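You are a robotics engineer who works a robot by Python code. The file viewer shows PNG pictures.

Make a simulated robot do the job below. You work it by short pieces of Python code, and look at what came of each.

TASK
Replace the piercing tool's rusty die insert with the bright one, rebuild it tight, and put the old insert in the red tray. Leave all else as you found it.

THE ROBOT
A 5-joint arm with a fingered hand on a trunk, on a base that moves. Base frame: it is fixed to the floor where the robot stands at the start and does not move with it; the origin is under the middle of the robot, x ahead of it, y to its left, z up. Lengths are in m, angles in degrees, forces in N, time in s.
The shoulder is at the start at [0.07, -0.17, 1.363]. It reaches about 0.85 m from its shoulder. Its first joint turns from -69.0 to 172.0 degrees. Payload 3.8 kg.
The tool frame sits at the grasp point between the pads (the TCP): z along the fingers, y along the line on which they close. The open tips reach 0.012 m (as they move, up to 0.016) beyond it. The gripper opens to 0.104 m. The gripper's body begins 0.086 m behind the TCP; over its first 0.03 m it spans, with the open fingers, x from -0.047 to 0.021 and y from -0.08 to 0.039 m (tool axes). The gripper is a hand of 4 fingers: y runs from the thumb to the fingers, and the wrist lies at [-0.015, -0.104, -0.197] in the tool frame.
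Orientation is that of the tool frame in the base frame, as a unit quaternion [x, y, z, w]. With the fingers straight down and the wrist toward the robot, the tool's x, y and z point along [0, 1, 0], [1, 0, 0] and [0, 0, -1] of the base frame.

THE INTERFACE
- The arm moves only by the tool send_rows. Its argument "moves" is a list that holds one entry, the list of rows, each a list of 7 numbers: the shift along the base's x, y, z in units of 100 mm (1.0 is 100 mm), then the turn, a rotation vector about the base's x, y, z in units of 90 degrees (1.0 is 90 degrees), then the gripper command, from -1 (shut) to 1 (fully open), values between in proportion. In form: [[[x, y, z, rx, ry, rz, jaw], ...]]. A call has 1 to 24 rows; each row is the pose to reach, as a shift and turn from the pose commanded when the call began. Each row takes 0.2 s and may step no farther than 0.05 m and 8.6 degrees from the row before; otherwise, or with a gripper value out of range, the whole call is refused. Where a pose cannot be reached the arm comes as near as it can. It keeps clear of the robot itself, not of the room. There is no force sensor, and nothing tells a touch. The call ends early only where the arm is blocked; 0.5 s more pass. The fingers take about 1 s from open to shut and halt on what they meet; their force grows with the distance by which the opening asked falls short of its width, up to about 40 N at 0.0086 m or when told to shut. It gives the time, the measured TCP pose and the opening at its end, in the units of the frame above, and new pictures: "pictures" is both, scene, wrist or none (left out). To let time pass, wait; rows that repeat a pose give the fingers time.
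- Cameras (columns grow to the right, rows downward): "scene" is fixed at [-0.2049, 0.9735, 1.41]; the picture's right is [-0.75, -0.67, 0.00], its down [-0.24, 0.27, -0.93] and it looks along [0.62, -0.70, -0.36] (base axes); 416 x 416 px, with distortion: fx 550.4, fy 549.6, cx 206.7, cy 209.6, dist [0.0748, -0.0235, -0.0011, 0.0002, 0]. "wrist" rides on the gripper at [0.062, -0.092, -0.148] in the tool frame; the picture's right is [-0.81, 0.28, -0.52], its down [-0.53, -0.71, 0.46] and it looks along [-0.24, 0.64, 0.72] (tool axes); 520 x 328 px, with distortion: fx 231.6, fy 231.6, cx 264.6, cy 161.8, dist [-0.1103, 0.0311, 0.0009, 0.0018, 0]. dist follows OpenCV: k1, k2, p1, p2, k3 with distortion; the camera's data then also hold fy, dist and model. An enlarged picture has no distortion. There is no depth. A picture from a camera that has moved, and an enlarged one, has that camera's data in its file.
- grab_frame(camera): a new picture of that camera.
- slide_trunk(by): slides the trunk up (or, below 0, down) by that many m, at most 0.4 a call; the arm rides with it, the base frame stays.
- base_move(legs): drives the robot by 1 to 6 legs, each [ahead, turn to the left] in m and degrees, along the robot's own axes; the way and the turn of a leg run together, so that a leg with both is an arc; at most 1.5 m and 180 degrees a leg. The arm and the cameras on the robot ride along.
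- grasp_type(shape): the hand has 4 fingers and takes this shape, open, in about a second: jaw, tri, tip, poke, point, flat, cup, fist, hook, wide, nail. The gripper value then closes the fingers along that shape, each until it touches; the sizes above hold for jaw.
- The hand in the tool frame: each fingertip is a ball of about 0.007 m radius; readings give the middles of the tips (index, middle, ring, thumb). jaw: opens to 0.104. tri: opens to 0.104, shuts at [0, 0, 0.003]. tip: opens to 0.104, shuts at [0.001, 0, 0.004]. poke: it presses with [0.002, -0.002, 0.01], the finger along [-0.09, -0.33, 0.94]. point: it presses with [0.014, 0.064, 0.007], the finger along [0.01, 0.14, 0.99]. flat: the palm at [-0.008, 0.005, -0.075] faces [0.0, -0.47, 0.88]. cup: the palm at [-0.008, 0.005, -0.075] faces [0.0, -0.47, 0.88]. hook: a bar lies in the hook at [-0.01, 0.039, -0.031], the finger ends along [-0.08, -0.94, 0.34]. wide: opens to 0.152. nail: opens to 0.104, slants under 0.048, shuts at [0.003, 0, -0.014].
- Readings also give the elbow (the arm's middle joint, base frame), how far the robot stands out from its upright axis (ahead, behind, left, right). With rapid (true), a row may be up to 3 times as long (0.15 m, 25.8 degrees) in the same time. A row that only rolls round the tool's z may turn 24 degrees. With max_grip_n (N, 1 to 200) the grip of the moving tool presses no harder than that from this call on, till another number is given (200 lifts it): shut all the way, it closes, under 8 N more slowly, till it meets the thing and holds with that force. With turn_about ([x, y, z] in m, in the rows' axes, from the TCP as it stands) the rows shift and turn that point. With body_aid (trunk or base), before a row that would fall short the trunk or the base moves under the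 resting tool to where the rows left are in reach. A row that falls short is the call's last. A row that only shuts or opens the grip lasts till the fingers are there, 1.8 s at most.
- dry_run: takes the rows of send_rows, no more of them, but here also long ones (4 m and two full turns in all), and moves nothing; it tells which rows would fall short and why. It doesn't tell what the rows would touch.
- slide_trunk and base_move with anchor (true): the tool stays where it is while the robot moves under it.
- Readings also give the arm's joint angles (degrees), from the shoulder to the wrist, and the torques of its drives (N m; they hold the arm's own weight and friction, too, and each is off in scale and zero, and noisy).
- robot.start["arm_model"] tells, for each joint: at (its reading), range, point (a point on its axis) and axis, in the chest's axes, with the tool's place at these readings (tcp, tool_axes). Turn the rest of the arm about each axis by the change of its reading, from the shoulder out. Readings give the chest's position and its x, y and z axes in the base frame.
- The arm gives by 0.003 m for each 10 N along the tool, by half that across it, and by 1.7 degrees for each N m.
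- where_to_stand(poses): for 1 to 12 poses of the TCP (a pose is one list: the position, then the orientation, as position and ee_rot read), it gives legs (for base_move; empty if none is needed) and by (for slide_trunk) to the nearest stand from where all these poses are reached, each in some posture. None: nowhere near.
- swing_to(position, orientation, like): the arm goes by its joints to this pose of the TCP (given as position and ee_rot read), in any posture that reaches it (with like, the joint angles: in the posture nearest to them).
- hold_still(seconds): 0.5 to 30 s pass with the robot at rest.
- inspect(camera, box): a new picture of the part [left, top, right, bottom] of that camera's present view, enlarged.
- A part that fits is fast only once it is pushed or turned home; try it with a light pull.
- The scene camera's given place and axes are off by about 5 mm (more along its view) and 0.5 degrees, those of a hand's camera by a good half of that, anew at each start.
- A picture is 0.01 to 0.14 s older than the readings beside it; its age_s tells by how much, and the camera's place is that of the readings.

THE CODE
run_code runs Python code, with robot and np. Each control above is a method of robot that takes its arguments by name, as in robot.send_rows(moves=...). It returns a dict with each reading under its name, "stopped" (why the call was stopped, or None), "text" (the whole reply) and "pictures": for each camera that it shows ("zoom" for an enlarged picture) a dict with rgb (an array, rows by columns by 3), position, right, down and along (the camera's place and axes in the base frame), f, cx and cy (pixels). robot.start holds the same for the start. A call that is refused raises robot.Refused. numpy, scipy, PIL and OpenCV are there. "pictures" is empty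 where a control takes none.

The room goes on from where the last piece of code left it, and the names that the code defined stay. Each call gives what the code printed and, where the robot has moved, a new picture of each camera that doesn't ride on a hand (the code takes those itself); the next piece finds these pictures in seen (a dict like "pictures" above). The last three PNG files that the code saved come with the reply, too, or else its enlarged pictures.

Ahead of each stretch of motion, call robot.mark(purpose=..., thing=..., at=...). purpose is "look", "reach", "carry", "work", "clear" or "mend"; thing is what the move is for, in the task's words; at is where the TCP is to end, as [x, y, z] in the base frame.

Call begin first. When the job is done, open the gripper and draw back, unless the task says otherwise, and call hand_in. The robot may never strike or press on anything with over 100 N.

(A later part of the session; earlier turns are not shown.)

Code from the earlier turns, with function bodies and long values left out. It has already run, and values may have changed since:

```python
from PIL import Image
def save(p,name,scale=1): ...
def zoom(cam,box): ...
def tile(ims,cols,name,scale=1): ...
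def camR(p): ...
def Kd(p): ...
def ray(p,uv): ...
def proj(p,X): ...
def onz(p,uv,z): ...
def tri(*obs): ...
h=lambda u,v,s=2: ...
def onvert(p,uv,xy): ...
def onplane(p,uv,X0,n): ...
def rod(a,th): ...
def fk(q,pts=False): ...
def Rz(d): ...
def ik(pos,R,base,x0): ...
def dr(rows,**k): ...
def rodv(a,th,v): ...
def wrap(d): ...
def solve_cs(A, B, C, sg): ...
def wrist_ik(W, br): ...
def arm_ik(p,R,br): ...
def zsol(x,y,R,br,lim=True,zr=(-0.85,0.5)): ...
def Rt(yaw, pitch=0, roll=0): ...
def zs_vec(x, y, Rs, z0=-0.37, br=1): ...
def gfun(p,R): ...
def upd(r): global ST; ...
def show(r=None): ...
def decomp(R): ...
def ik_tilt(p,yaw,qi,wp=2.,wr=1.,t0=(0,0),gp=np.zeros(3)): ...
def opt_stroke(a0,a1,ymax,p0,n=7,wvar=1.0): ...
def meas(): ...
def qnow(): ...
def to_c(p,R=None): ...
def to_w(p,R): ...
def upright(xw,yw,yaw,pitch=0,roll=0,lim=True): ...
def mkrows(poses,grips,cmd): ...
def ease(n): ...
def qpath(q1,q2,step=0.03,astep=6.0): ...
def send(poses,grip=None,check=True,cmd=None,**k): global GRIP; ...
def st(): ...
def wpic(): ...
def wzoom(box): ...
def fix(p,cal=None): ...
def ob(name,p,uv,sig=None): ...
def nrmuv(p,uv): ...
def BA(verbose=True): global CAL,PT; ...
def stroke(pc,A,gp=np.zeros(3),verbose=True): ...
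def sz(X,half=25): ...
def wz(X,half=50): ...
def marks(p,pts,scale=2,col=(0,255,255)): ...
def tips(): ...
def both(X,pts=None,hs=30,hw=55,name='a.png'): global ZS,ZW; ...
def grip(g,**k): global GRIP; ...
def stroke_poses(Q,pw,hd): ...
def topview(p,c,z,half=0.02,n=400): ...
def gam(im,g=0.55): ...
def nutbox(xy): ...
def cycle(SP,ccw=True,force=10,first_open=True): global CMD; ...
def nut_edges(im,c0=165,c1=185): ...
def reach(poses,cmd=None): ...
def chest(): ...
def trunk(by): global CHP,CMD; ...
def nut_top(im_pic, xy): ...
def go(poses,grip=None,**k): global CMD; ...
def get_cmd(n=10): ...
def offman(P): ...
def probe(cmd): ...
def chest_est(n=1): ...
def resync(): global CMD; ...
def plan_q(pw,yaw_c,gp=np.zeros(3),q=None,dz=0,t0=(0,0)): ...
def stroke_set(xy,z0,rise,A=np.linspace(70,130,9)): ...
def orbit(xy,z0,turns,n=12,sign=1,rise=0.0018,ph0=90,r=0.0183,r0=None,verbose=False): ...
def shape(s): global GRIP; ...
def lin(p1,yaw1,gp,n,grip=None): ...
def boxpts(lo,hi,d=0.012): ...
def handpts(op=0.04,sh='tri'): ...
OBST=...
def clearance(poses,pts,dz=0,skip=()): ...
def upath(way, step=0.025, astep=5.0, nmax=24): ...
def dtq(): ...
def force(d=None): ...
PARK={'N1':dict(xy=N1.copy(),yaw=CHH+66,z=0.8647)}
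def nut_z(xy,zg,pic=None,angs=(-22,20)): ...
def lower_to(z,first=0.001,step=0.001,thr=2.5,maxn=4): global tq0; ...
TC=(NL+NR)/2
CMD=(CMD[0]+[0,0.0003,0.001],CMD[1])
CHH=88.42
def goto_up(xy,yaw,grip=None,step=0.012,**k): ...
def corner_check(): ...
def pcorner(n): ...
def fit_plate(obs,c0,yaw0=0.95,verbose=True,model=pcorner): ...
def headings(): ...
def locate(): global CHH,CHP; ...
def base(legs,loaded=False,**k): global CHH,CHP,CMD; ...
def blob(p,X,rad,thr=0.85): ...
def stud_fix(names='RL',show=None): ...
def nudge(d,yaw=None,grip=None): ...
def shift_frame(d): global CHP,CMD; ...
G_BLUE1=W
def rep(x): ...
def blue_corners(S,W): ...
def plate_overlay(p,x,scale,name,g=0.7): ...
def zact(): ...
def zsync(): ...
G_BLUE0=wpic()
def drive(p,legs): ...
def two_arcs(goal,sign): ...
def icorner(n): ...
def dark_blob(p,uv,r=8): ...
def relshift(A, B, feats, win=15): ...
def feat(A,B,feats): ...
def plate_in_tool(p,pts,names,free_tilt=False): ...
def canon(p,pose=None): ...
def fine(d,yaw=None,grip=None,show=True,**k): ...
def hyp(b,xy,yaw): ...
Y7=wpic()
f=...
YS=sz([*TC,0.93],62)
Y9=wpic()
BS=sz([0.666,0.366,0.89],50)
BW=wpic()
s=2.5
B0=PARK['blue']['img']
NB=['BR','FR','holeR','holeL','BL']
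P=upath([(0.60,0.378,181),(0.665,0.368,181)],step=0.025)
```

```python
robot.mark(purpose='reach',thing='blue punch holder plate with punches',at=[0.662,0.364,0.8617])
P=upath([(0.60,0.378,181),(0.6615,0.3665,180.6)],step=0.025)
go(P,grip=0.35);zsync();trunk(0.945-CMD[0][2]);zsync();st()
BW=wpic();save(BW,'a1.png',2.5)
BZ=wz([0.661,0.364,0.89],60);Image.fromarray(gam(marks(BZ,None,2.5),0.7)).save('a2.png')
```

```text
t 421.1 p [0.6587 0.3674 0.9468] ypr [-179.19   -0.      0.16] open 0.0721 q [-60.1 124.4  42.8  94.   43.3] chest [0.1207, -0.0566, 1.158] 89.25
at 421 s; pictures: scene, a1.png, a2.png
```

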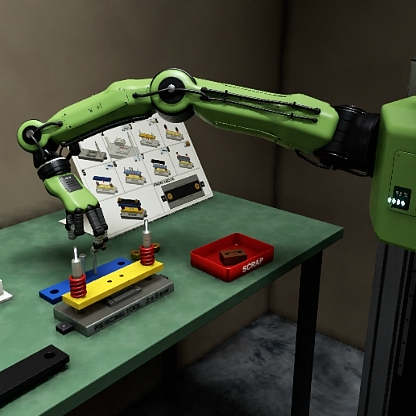

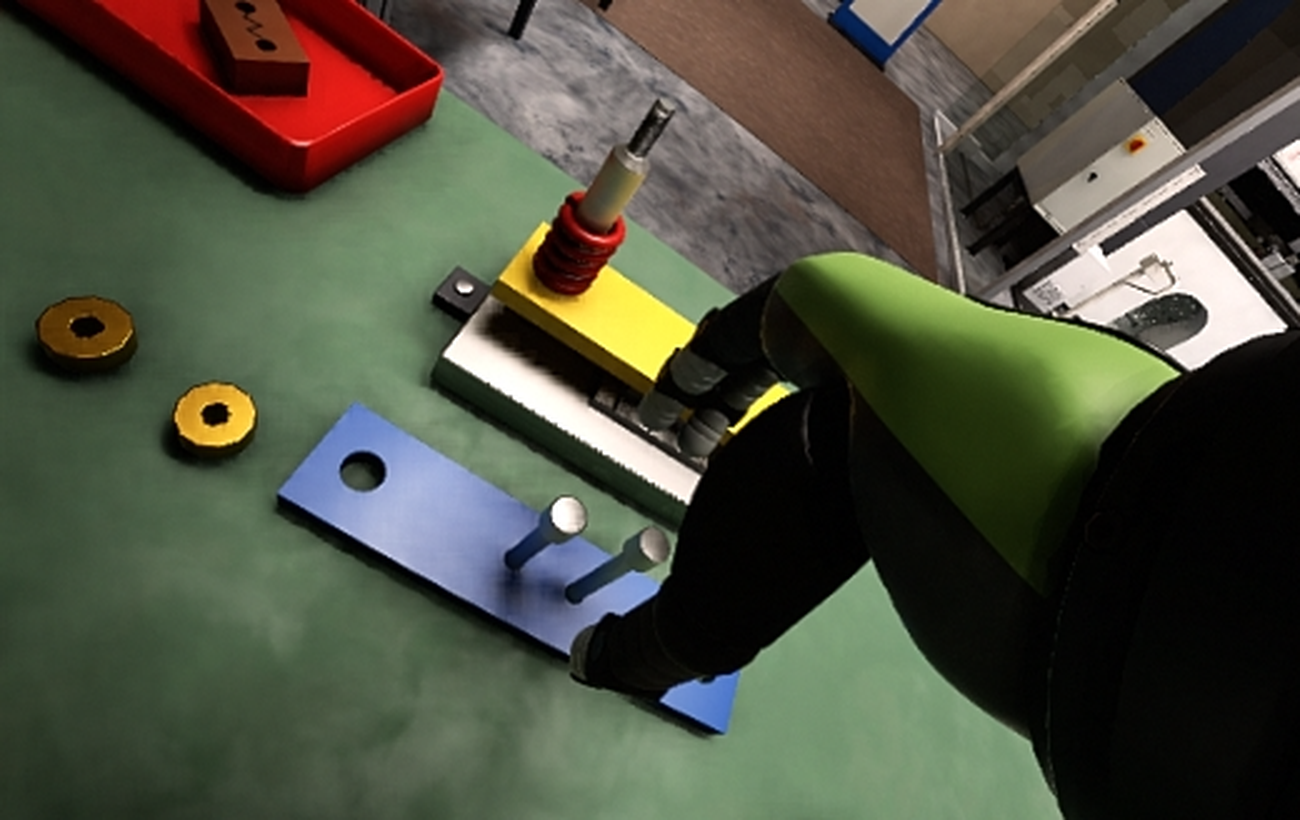

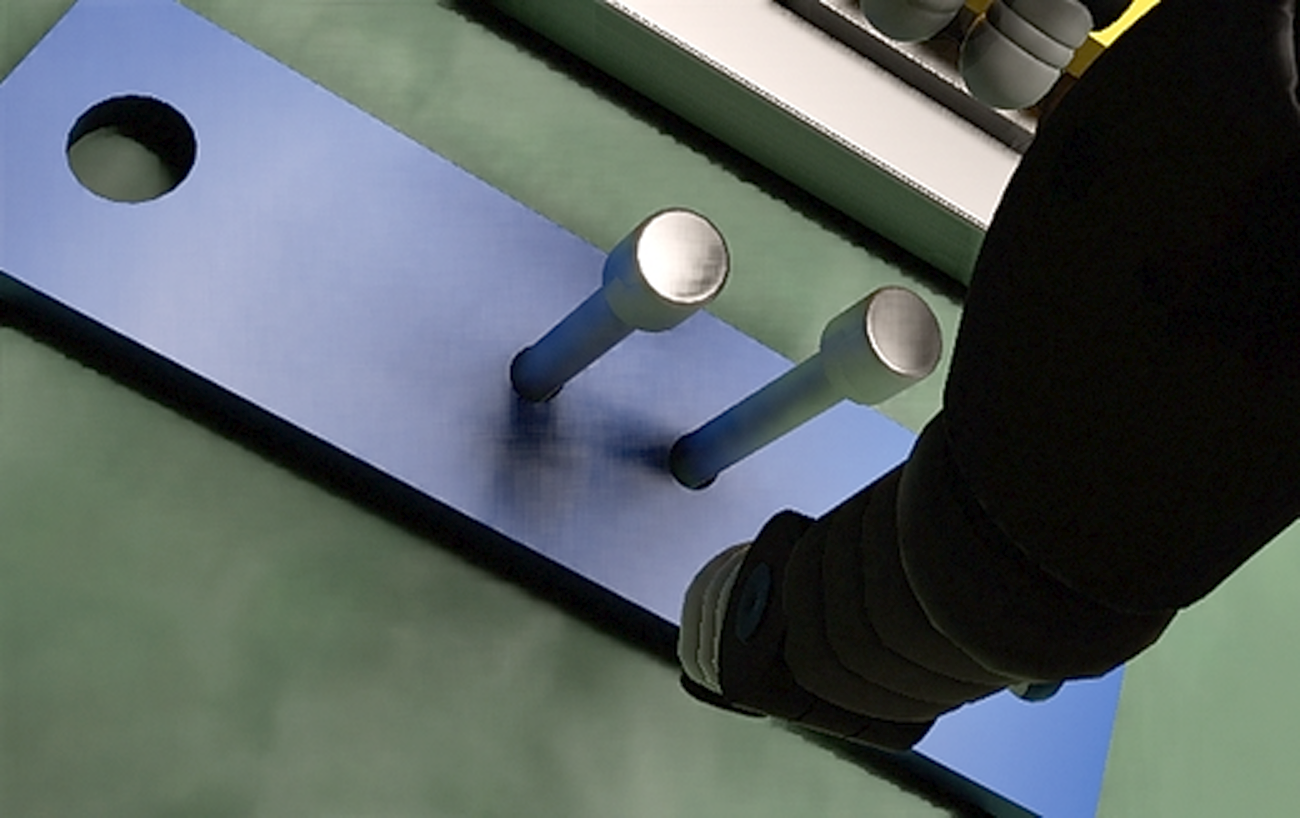

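```python
s=2.5
BWc=canon(BW);BZc=canon(BZ)
v=plate_in_tool(BWc,[h(277,492,s),h(357,402,s),h(362,471,s),h(726,733,s),h(515,560,s),h(575,594,s)],['BR','FR','holeR','BL','hR','hL'])
t=BW['tool'][0];print(t,zact(),CMD[0])
for n,uv,z in (('holeR',(131,148),0.8615),('hR',(537,375),0.8615),('hL',(694,463),0.8615),('headR',(682,257),0.9205),('headL',(903,333),0.9205)):
    print(n,(onz(fix(BZc),h(*uv,s),z)-t).round(4))
print((tips()-t).round(4))
plate_in_tool(canon(G_BLUE0),[h(221,315),h(307,224),h(705,576)],['BR','FR','BL'],True);
```

```text
centre-TCP [-0.0007 -0.001  -0.0848] yaw,rx [-1.11 -0.  ] res 0.59
[0.6587 0.3674 0.9468] 0.9469403719302572 [0.6615 0.3665 0.9461]
holeR [-0.0012 -0.0863 -0.0853]
hR [-0.0007 -0.016  -0.0853]
hL [-0.0005  0.0139 -0.0853]
headR [-0.0005 -0.0162 -0.0263]
headL [-0.0076  0.0171 -0.0263]
[[-0.0418 -0.0094 -0.0046]
 [-0.0426  0.0082 -0.0041]
 [ 0.0063  0.0246  0.0559]
 [ 0.0433  0.0004 -0.0037]]
centre-TCP [0.0013 0.0012 0.0011] yaw,rx [ 0.82 -0.71] res 0.01
at 421 s; pictures: none, as the robot has not moved
```

```python
xyf=CMD[0][:2]+[-0.0013,-0.0018];yawf=decomp(CMD[1])[0]-1.1
pf,Rf,qf=upright(*xyf,yawf);print(pf,CMD[0])
Po,qo=plan_q(pf+[0,0.010,0.002],wrap(yawf-CHH),q=qf);print(Po[0],decomp(Po[1]))
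go([Po]);st();zsync()
BW=wpic();BZ=wz([0.66,0.366,0.89],60);t=BW['tool'][0]
tq0=np.array(ST['joint torques'])
trunk(0.882-zact());print(zact(),force());st()
BW2=wpic();save(BW2,'a1.png',2);BS=sz([0.66,0.375,0.91],30);Image.fromarray(gam(marks(BS,None,2.5),0.6)).save('a2.png')
```

```text
[0.6602 0.3647 0.9357] [0.6615 0.3665 0.9461]
[0.6602 0.3747 0.9377] (np.float64(179.49955948725), np.float64(1.21956649622938), np.float64(-1.825782180574055))
t 421.8 p [0.6589 0.3754 0.9361] ypr [179.66   1.21  -1.54] open 0.0721 q [-59.5 124.1  45.3  89.5  43.4] chest [0.1209, -0.0561, 1.158] 89.25 
0.883718401569981 [ 1.5 -0.7  1.9]
t 423.0 p [0.6592 0.3751 0.8841] ypr [179.66   1.21  -1.54] open 0.0721 q [-59.4 124.2  45.1  89.8  43.4] chest [0.1205, -0.0574, 1.1029] 89.25
at 423 s; pictures: scene, a1.png, a2.png
```

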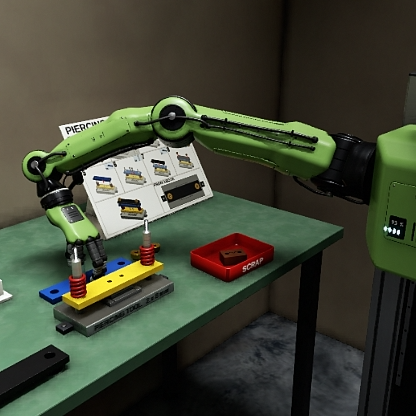

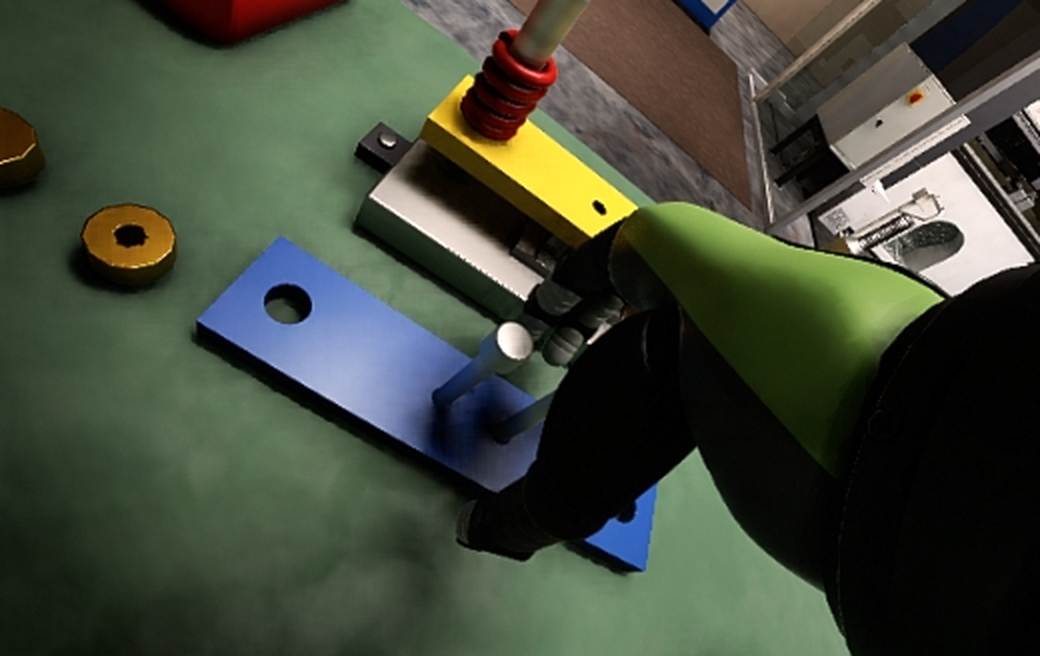

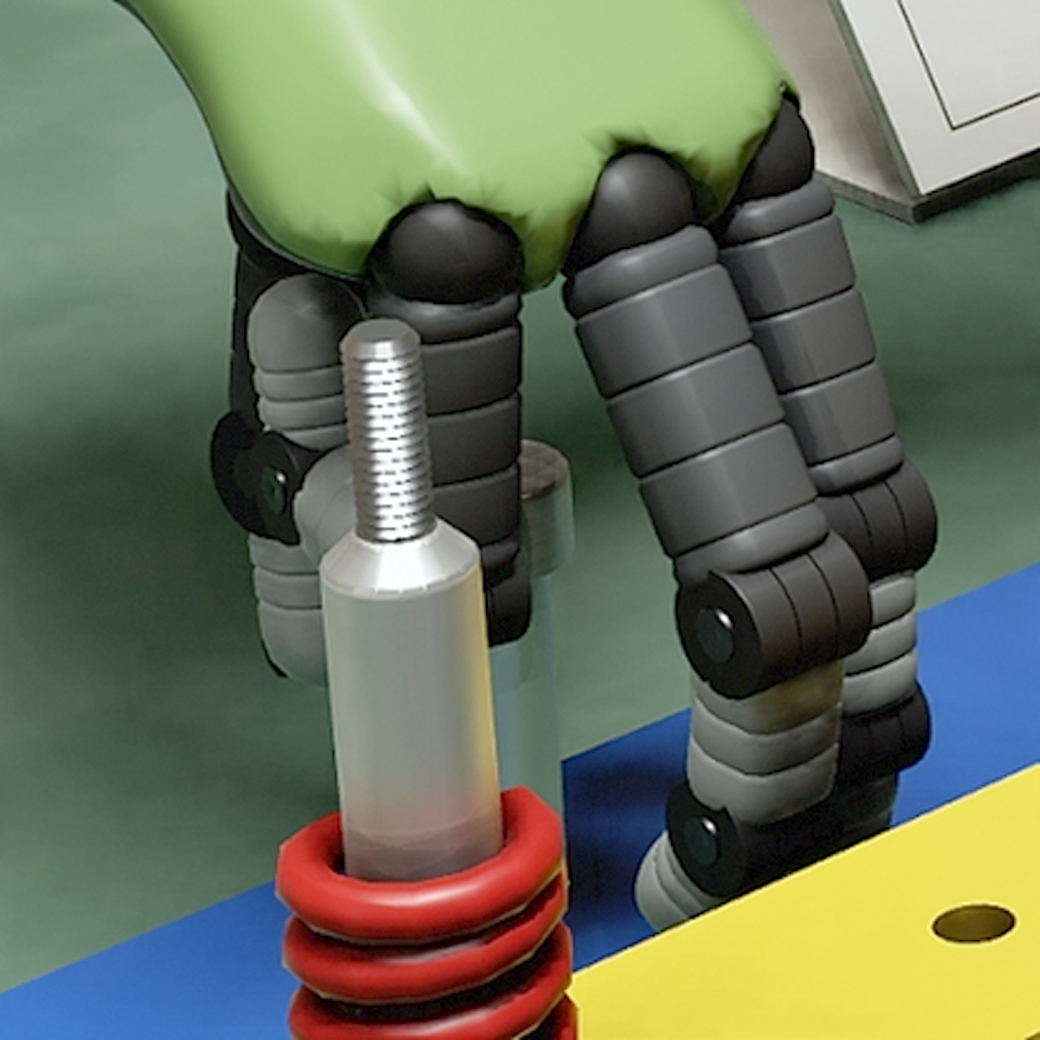

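```python
BW2c=canon(BW2)
pts=[h(196,321),h(280,237),h(288,303),h(645,571)];names=['BR','FR','holeR','BL']
print([ (n,(onz(fix(BW2c),uv,0.8615+BW2['tool'][0][2]-zact())-BW2['tool'][0]).round(4)) for n,uv in zip(names,pts)])
v=plate_in_tool(BW2c,pts,names,True)
R0=BW2['tool'][1]@Rt(180,0,0).T;print('world offset',R0@v[:3])
```

```text
[('BR', array([ 0.0232, -0.1145, -0.0222])), ('FR', array([-0.0243, -0.1139, -0.0222])), ('holeR', array([-0.0012, -0.0946, -0.0222])), ('BL', array([ 0.0245,  0.0955, -0.0222]))]
centre-TCP [-0.0001 -0.0097 -0.0215] yaw,rx [ 0.13 -2.05] res 0.64
world offset [ 0.0003 -0.0092 -0.0218]
at 423 s; pictures: none, as the robot has not moved
```

```python
trunk(0.8645-zact());print(zact(),force())
Pf=(CMD[0]-[0,0.010,0.002],Rf);Pm=plan_q(CMD[0]-[0,0.005,0.001],wrap(yawf-CHH))[0]
go([Pm,Pf]);st();print(zact(),force())
BW3=wpic();save(BW3,'a1.png',2.5);BS=sz([0.66,0.375,0.91],30);Image.fromarray(gam(marks(BS,None,2),0.6)).save('a2.png')
```

```text
0.863518951511135 [ 0.4 -0.3  1. ]
t 424.8 p [0.6583 0.3649 0.8619] ypr [179.51  -0.16  -0.16] open 0.0725 q [-60.  123.3  44.7  91.6  43.4] chest [0.1203, -0.0569, 1.0842] 89.25 
0.8617565835787753 [ 2.  -0.6  3.5]
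at 425 s; pictures: scene, a1.png, a2.png
```

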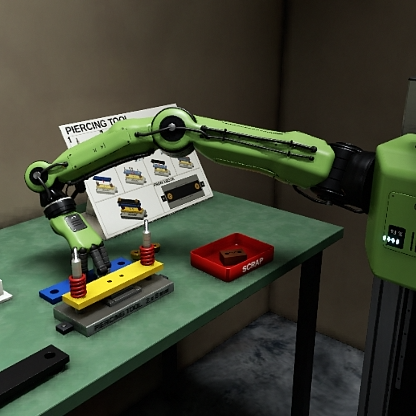

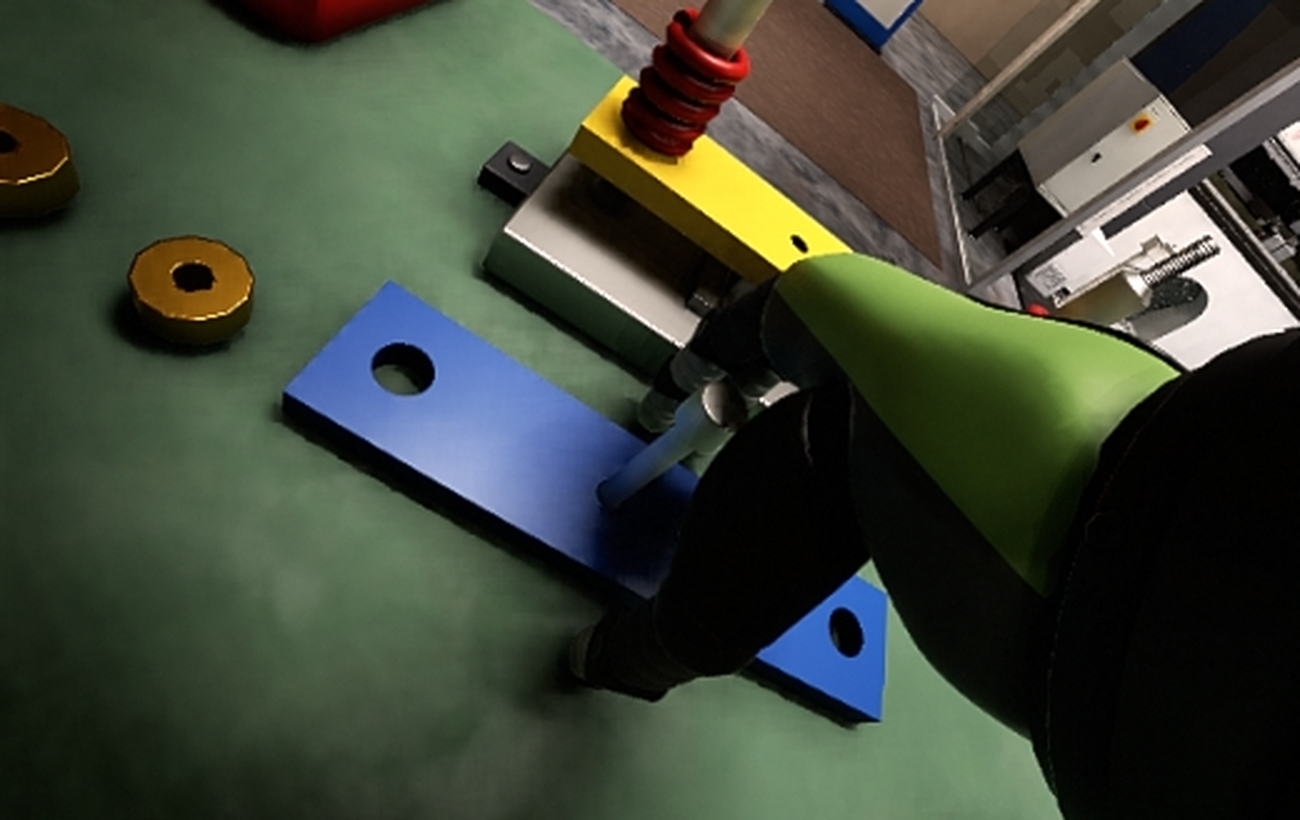

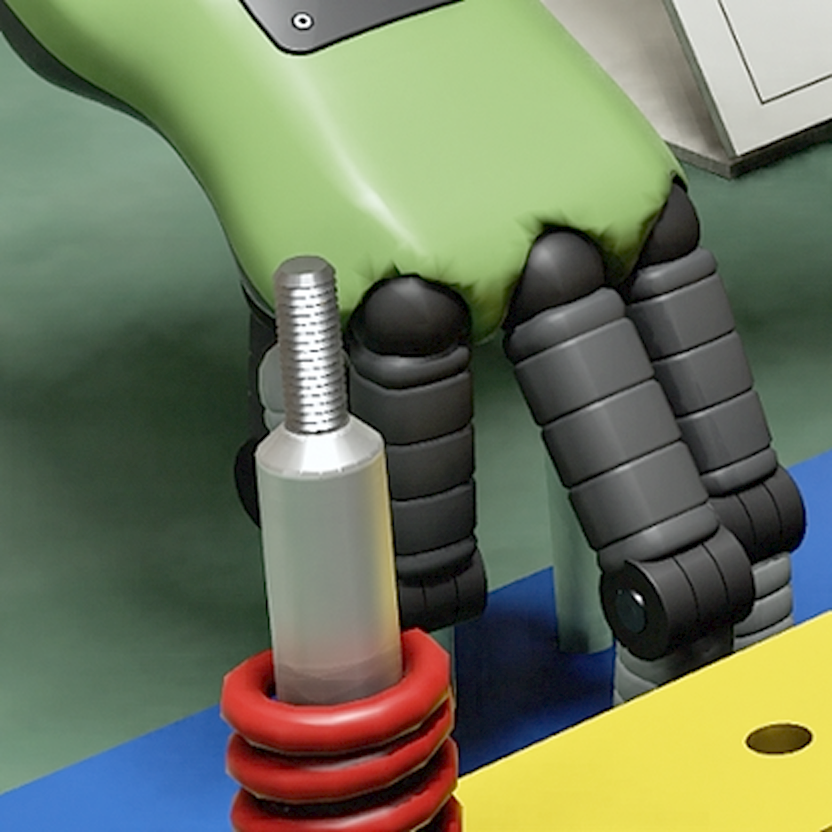

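```python
s=2.5
BP=[h(283,392,s),h(390,280,s),h(403,368,s),h(846,632,s),h(881,719,s),h(887,595,s)];BN=['BR','FR','holeR','holeL','BL','FL']
v=plate_in_tool(canon(BW3),BP,BN,True);print(np.array(ST['fingertips']))
```

```text
centre-TCP [0.0001 0.0017 0.0002] yaw,rx [ 0.3  -0.47] res 0.49
[[ 0.0088  0.0419  0.0046]
 [-0.0088  0.0425  0.0041]
 [-0.0244 -0.0066 -0.056 ]
 [ 0.0002 -0.0433  0.0037]]
at 425 s; pictures: none, as the robot has not moved
```

```python
grip(-1,max_grip_n=25);st()
if ST['opening']>0.04: upd(robot.hold_still(seconds=0.5));st()
print(np.array(ST['fingertips']))
BW4=wpic();ub=feat(BW3,BW4,[(u,0) for u in BP]);v=plate_in_tool(canon(BW4),ub,BN,True)
tq0=np.array(ST['joint torques'])
robot.mark(purpose='carry',thing='blue punch holder plate with punches',at=[0.546,0.385,0.957])
trunk(0.025);st();print(force())
BW5=wpic();ub=feat(BW4,BW5,[(u,0) for u in ub]);v=plate_in_tool(canon(BW5),ub,BN,True);save(BW5,'a1.png',2)
BS=sz([0.66,0.365,0.89],55);Image.fromarray(gam(marks(BS,None,2.5),0.6)).save('a2.png')
```

```text
t 425.7 p [0.6583 0.3649 0.8617] ypr [179.68  -0.08  -0.24] open 0.0552 q [-60.1 123.4  44.7  91.6  43.3] chest [0.1203, -0.0571, 1.0842] 89.25 
t 426.2 p [0.6581 0.3651 0.8619] ypr [179.68  -0.08  -0.24] open 0.0461 q [-60.1 123.4  44.7  91.5  43.4] chest [0.1203, -0.0571, 1.0842] 89.25 
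[[ 0.0084  0.03    0.0034]
 [-0.0086  0.0308  0.0047]
 [-0.0244 -0.0066 -0.056 ]
 [ 0.0003 -0.0305  0.0028]]
centre-TCP [-0.0008 -0.0014 -0.0037] yaw,rx [-1.33  3.49] res 4.36
t 427.2 p [0.6601 0.3643 0.8872] ypr [179.68  -0.16  -0.16] open 0.0158 q [-60.1 123.4  44.6  91.7  43.4] chest [0.1202, -0.0557, 1.1098] 89.25 
[ 1.4  0.  -4. ]
centre-TCP [ 0.0001 -0.0102 -0.0231] yaw,rx [-9.11 17.15] res 15.4
at 428 s; pictures: scene, a1.png, a2.png
```

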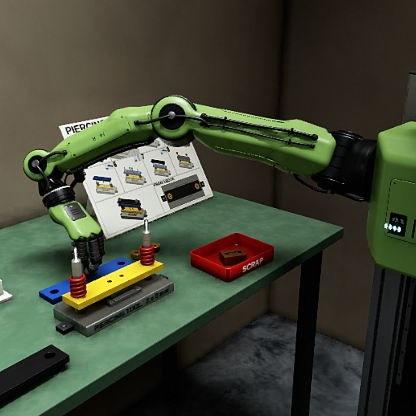

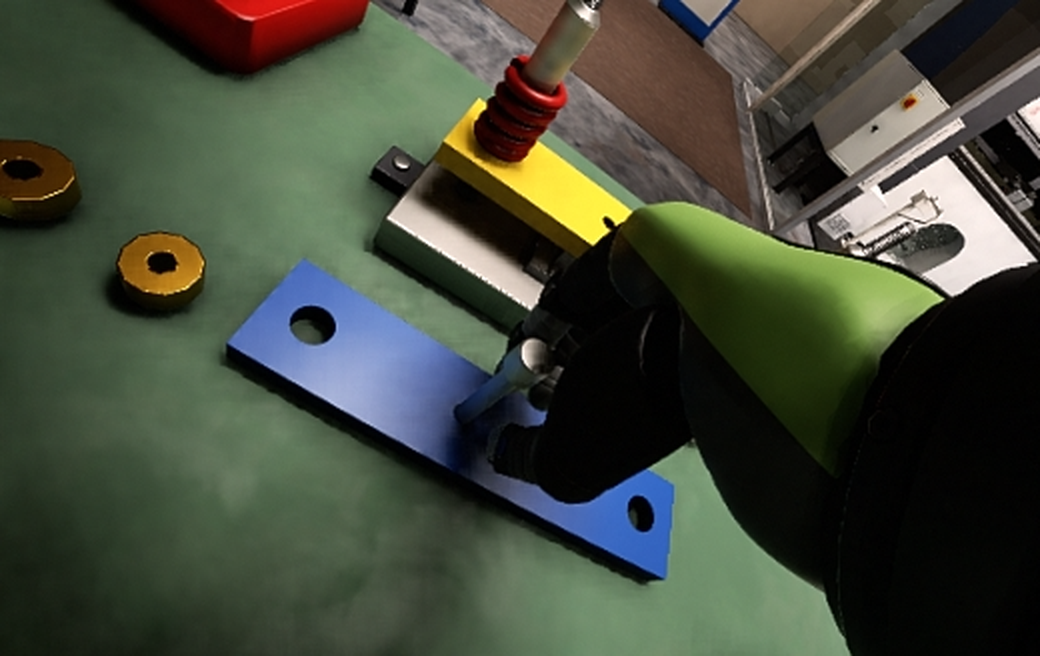

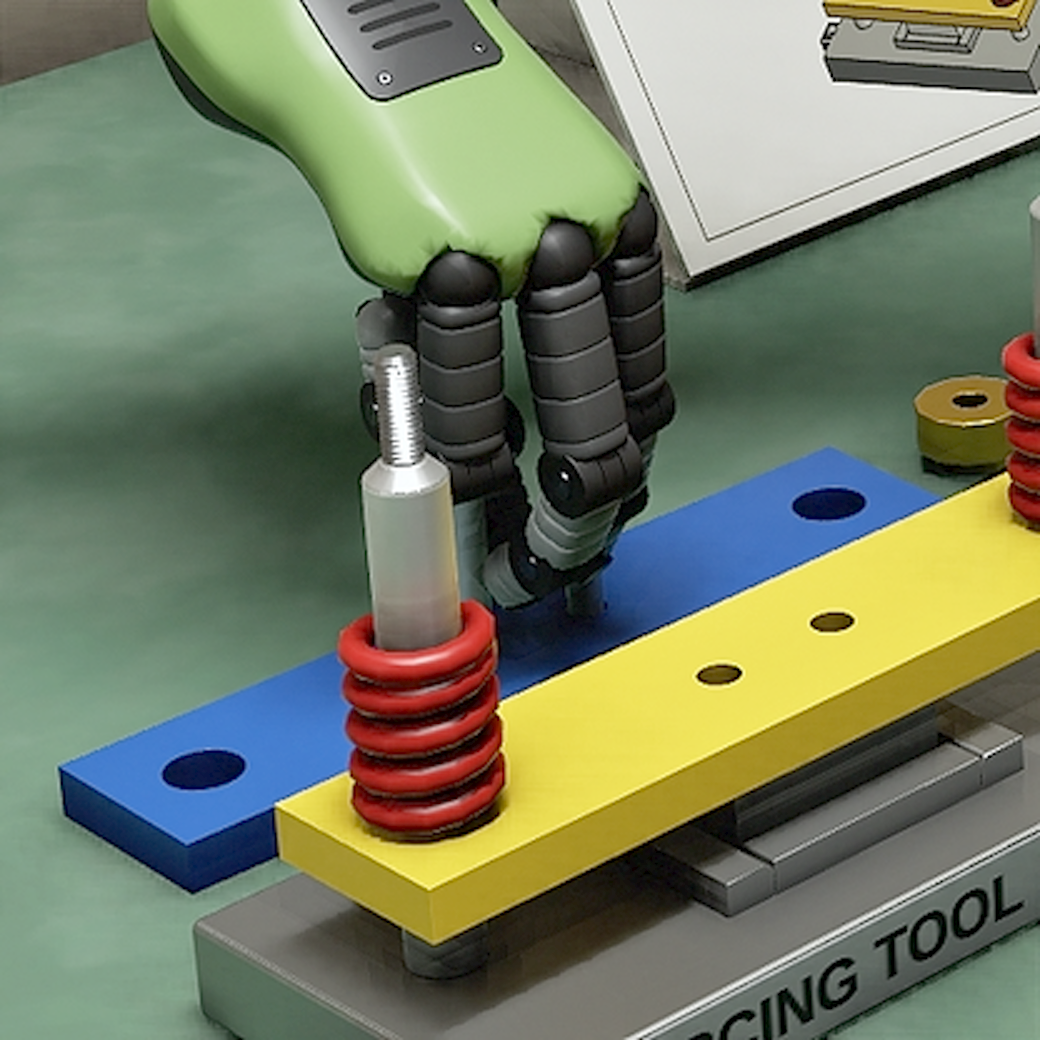

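```python
robot.mark(purpose='mend',thing='blue punch holder plate (grip again)',at=[0.659,0.365,0.862])
grip(0.3);st()
BW5=wpic();save(BW5,'a1.png',2.5)
BS=sz([0.66,0.365,0.89],55);Image.fromarray(gam(marks(BS,None,2.5),0.6)).save('a2.png');print(np.array(ST['fingertips']),force())
```

```text
t 428.9 p [0.6607 0.3632 0.8851] ypr [179.68  -0.16  -0.16] open 0.0668 q [-60.1 123.4  44.6  91.8  43.4] chest [0.12, -0.0558, 1.1098] 89.25 
[[ 0.0087  0.0395  0.0043]
 [-0.0094  0.0406  0.0038]
 [-0.0244 -0.0066 -0.056 ]
 [ 0.0003 -0.0421  0.0042]] [ 1.7 -0.2 -2. ]
at 429 s; pictures: scene, a1.png, a2.png
```

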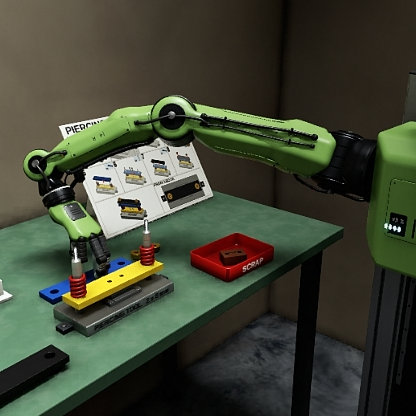

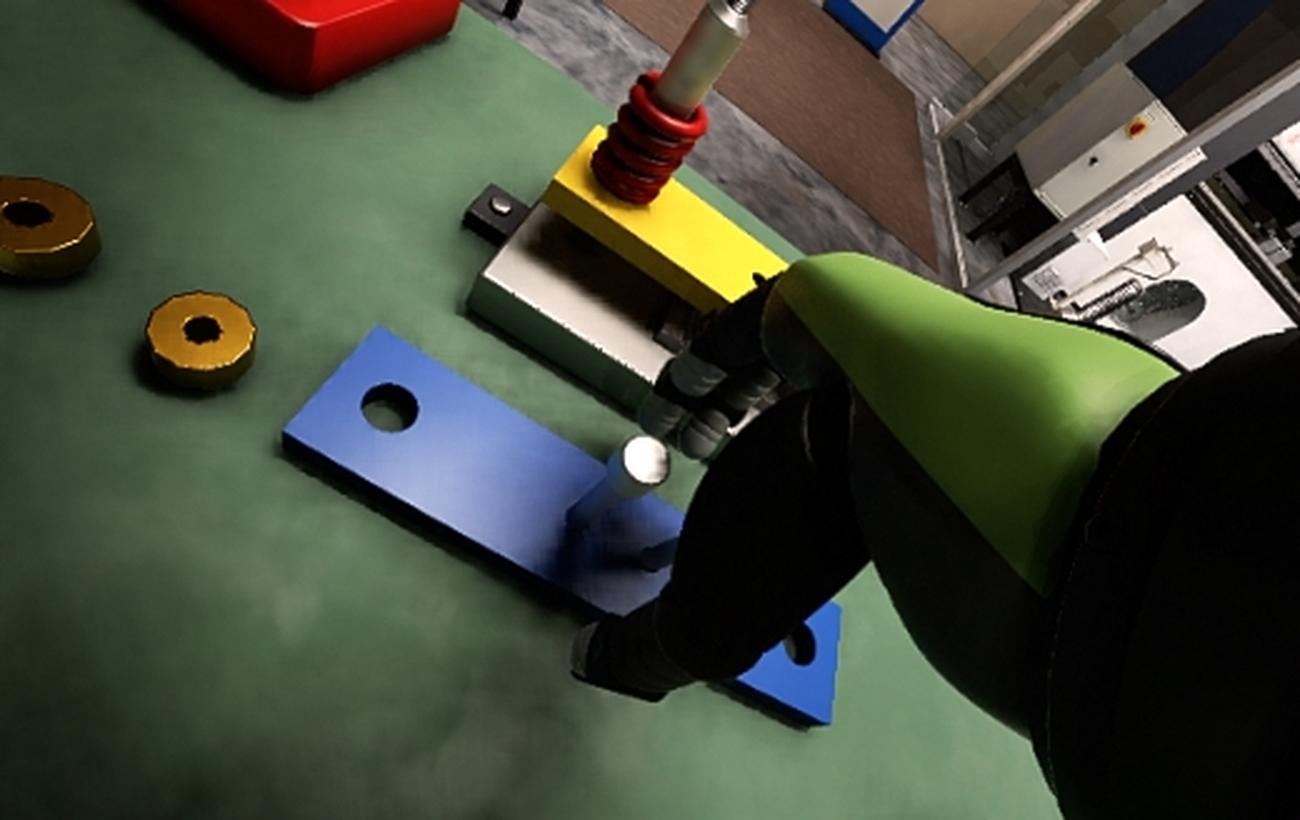

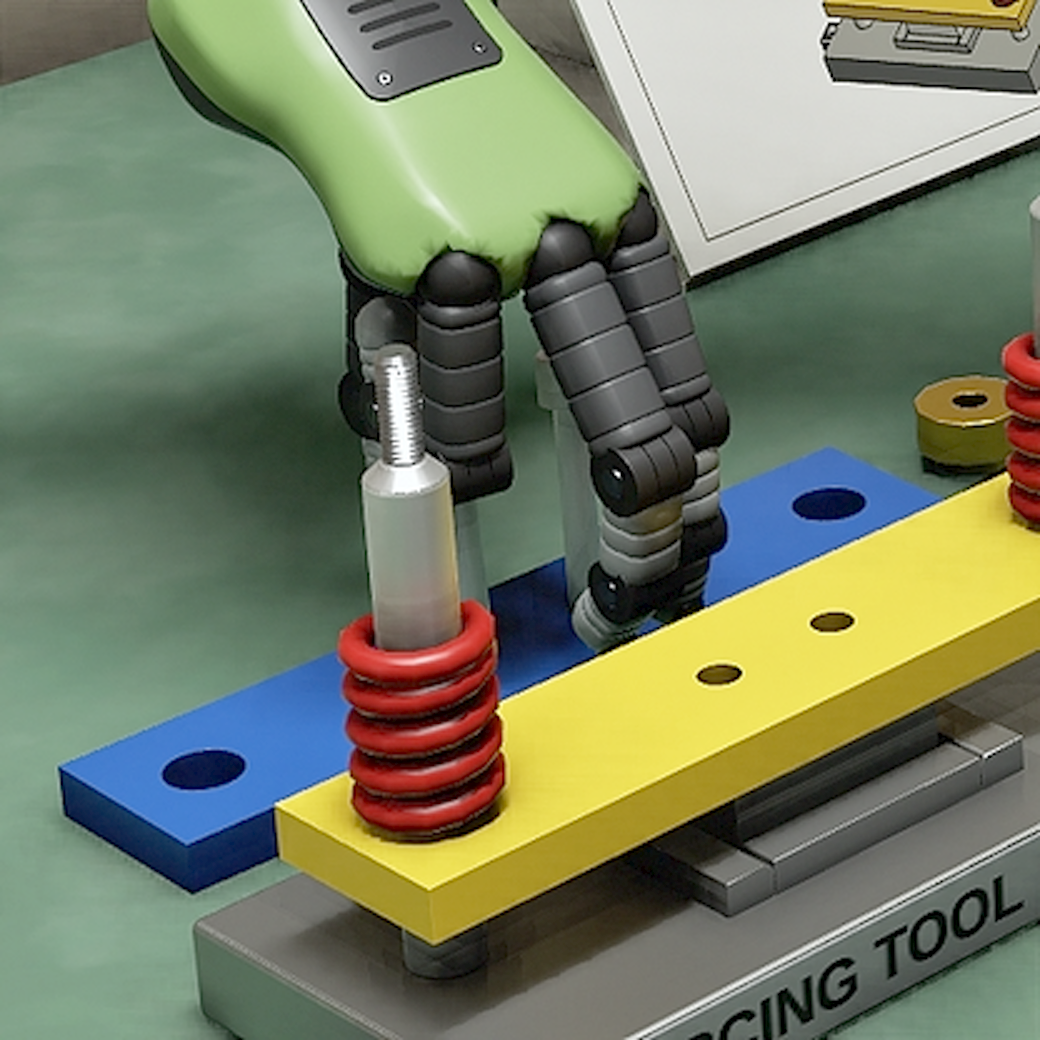

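```python
s=2.5
v=plate_in_tool(canon(BW5),[h(283,431,s),h(380,324,s),h(390,407,s),h(831,723,s),h(840,603,s)],['BR','FR','holeR','BL','FL'],True)
tq0=np.array(ST['joint torques'])
trunk(-0.0245);st();print(force(),zact())
BW6=wpic();ub=feat(BW3,BW6,[(u,0) for u in BP]);print(ub*2.5);v=plate_in_tool(canon(BW6),ub,BN,True);save(BW6,'a1.png',2.5);print(np.array(ST['fingertips']))
```

```text
centre-TCP [-0.0008  0.0018 -0.0239] yaw,rx [ 0.48 -0.59] res 0.8
t 429.9 p [0.6592 0.3658 0.8642] ypr [179.68  -0.    -0.16] open 0.0669 q [-60.1 123.5  44.6  91.5  43.4] chest [0.12, -0.056, 1.0855] 89.25 
[-0.1  0.4  2. ] 0.8636272620871736
[[279.6433 391.5607]
 [387.8509 280.2288]
 [399.725  367.7851]
 [841.988  631.5502]
 [876.4471 718.2905]
 [886.3689 594.8107]]
centre-TCP [ 0.      0.0008 -0.0009] yaw,rx [ 0.01 -0.03] res 0.98
[[ 0.0087  0.0395  0.0043]
 [-0.0094  0.0406  0.0038]
 [-0.0244 -0.0066 -0.056 ]
 [ 0.0003 -0.0421  0.0042]]
at 430 s; pictures: scene, a1.png
```

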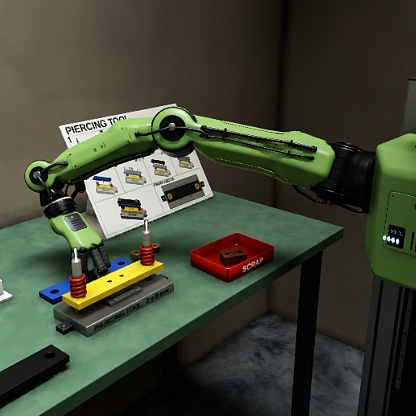

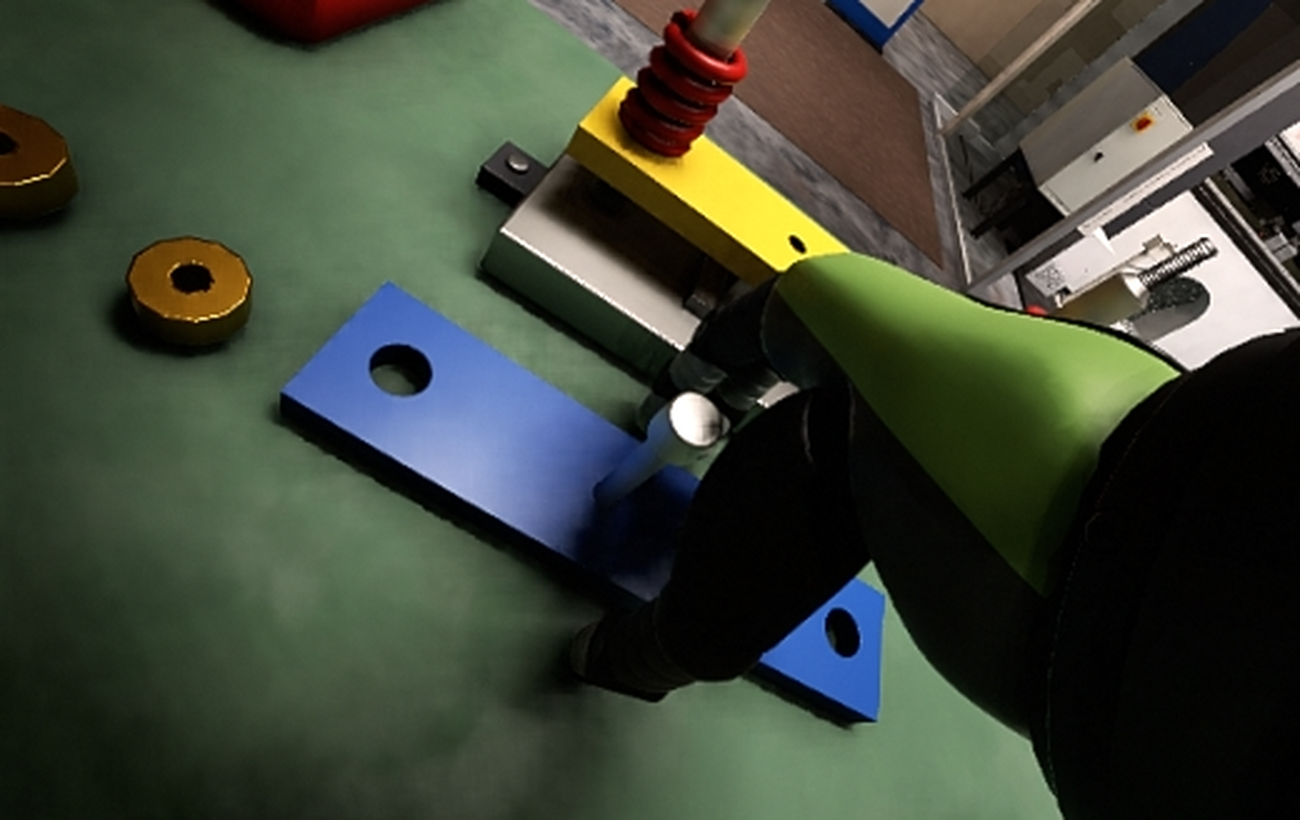

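```python
def close_wait(F,target,n=5):
    grip(-1,max_grip_n=F);print('open',ST['opening'])
    for k in range(n):
        if ST['opening']<target: break
        o=ST['opening'];upd(robot.hold_still(seconds=0.7));print('open',ST['opening'])
        if abs(o-ST['opening'])<0.0005: break
    return ST['opening']<target
fine([0,0,-0.0007])
ok=close_wait(25,0.0385);st();print(np.array(ST['fingertips']),force())
BW7=wpic();ub=feat(BW6,BW7,[(u,0) for u in ub]);v=plate_in_tool(canon(BW7),ub,BN,True);save(BW7,'a1.png',2)
```

```text
fine tilt [179.5    0.04  -0.06]
open 0.0471
open 0.0395
open 0.039
open 0.039
t 433.6 p [0.659  0.3646 0.8618] ypr [179.68   0.08  -0.08] open 0.039 q [-60.3 123.5  44.6  91.5  43.3] chest [0.1201, -0.0563, 1.0855] 89.25 
[[ 0.007   0.0293  0.0041]
 [-0.0085  0.0286  0.0037]
 [-0.0248 -0.0046 -0.0664]
 [-0.0005 -0.0275  0.0032]] [-1.6 -3.2  2.4]
centre-TCP [-0.0012 -0.001  -0.0034] yaw,rx [-1.25  3.15] res 3.68
at 434 s; pictures: scene, a1.png
```

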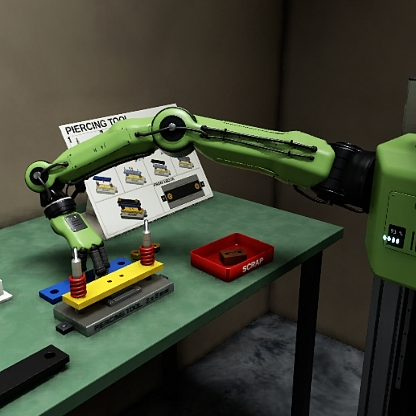

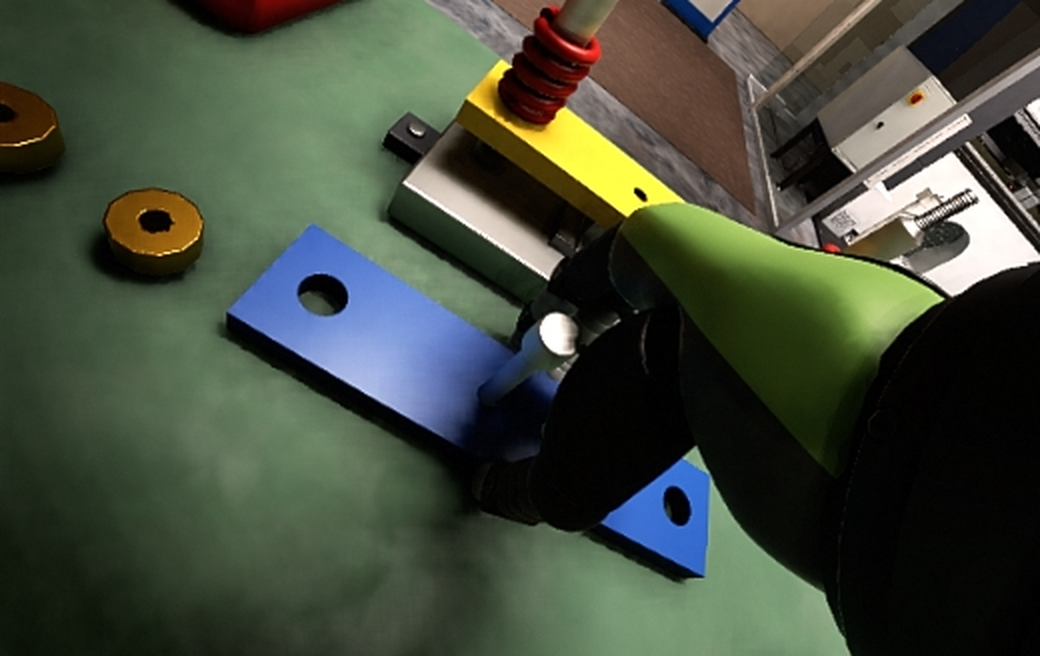

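```python
BP=[h(227,313),h(312,224),h(323,294),h(677,505),h(704,575)];BN=['BR','FR','holeR','holeL','BL']
plate_in_tool(canon(BW7),BP,BN,True)
robot.mark(purpose='carry',thing='blue punch holder plate with punches',at=[0.546,0.385,0.957])
tq0=np.array(ST['joint torques'])
trunk(0.02);st();print(force(),np.array(ST['fingertips']))
BW8=wpic();ub=feat(BW7,BW8,[(u,0) for u in BP]);v=plate_in_tool(canon(BW8),ub,BN,True);save(BW8,'a1.png',2)
BS=sz([0.66,0.365,0.89],55);Image.fromarray(gam(marks(BS,None,2.5),0.6)).save('a2.png')
```

```text
centre-TCP [-0.0002  0.0017  0.    ] yaw,rx [ 0.32 -0.53] res 0.52
t 434.6 p [0.6606 0.3659 0.8794] ypr [179.51  -0.24   0.08] open 0.0386 q [-60.1 123.4  44.7  91.6  43.4] chest [0.1222, -0.0559, 1.1046] 89.25 
[  1.3   3.5 -16.1] [[ 0.007   0.0293  0.0041]
 [-0.0085  0.0286  0.0037]
 [-0.0248 -0.0046 -0.0664]
 [-0.0005 -0.0275  0.0032]]
centre-TCP [-0.0134 -0.028   0.0162] yaw,rx [-20.54  15.62] res 95.81
at 435 s; pictures: scene, a1.png, a2.png
```

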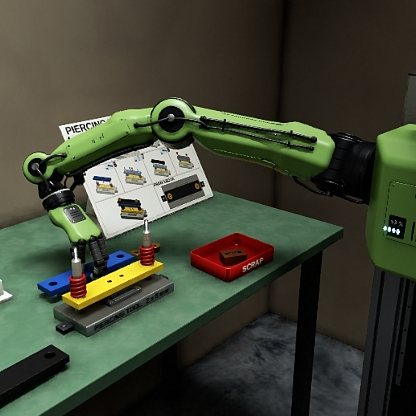

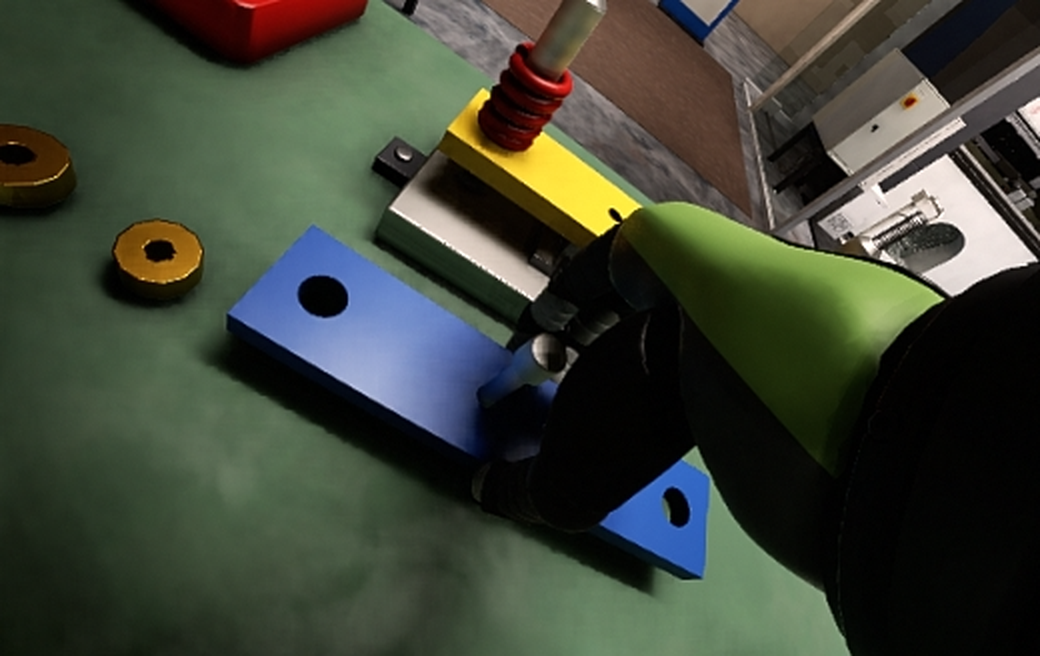

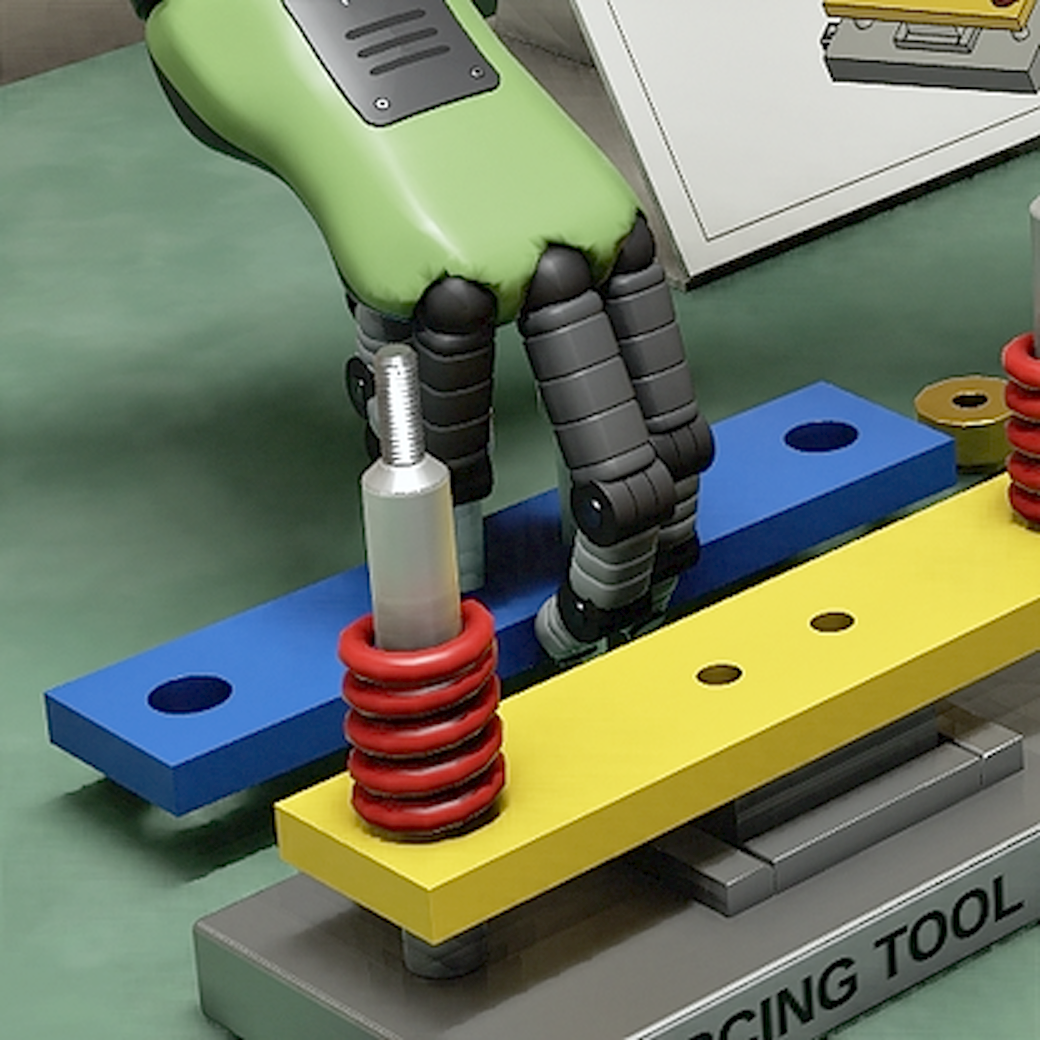

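```python
BP=[h(227,315),h(312,225),h(323,296),h(676,507),h(702,578)]
plate_in_tool(canon(BW8),BP,BN,True)
P=upath([(0.60,0.378,180.3),(0.5458,0.3845,181.0)],step=0.02);dz=P[-1][0][2]-CMD[0][2];print(dz,np.array([p for p,R in P]))
trunk(1.034-dz-zact());st();print(zact())
BW9=wpic();save(BW9,'a1.png',2)
BS=sz(meas()[0]-[0,0,0.02],55);Image.fromarray(gam(marks(BS,None,2.5),0.6)).save('a2.png')
```

```text
centre-TCP [ 0.0006  0.0022 -0.0004] yaw,rx [ 0.32 -1.01] res 0.45
-0.05679032018878316 [[0.6521 0.3667 0.8723]
 [0.6385 0.37   0.8592]
 [0.6202 0.3742 0.8466]
 [0.599  0.3782 0.8365]
 [0.5777 0.3812 0.8294]
 [0.559  0.3832 0.8259]
 [0.5458 0.3845 0.8251]]
t 437.5 p [0.6597 0.3638 1.0904] ypr [179.51  -0.24  -0.08] open 0.0376 q [-60.2 123.3  45.   91.2  43.2] chest [0.1204, -0.0558, 1.3165] 89.25 
1.0908139026351071
at 438 s; pictures: scene, a1.png, a2.png
```

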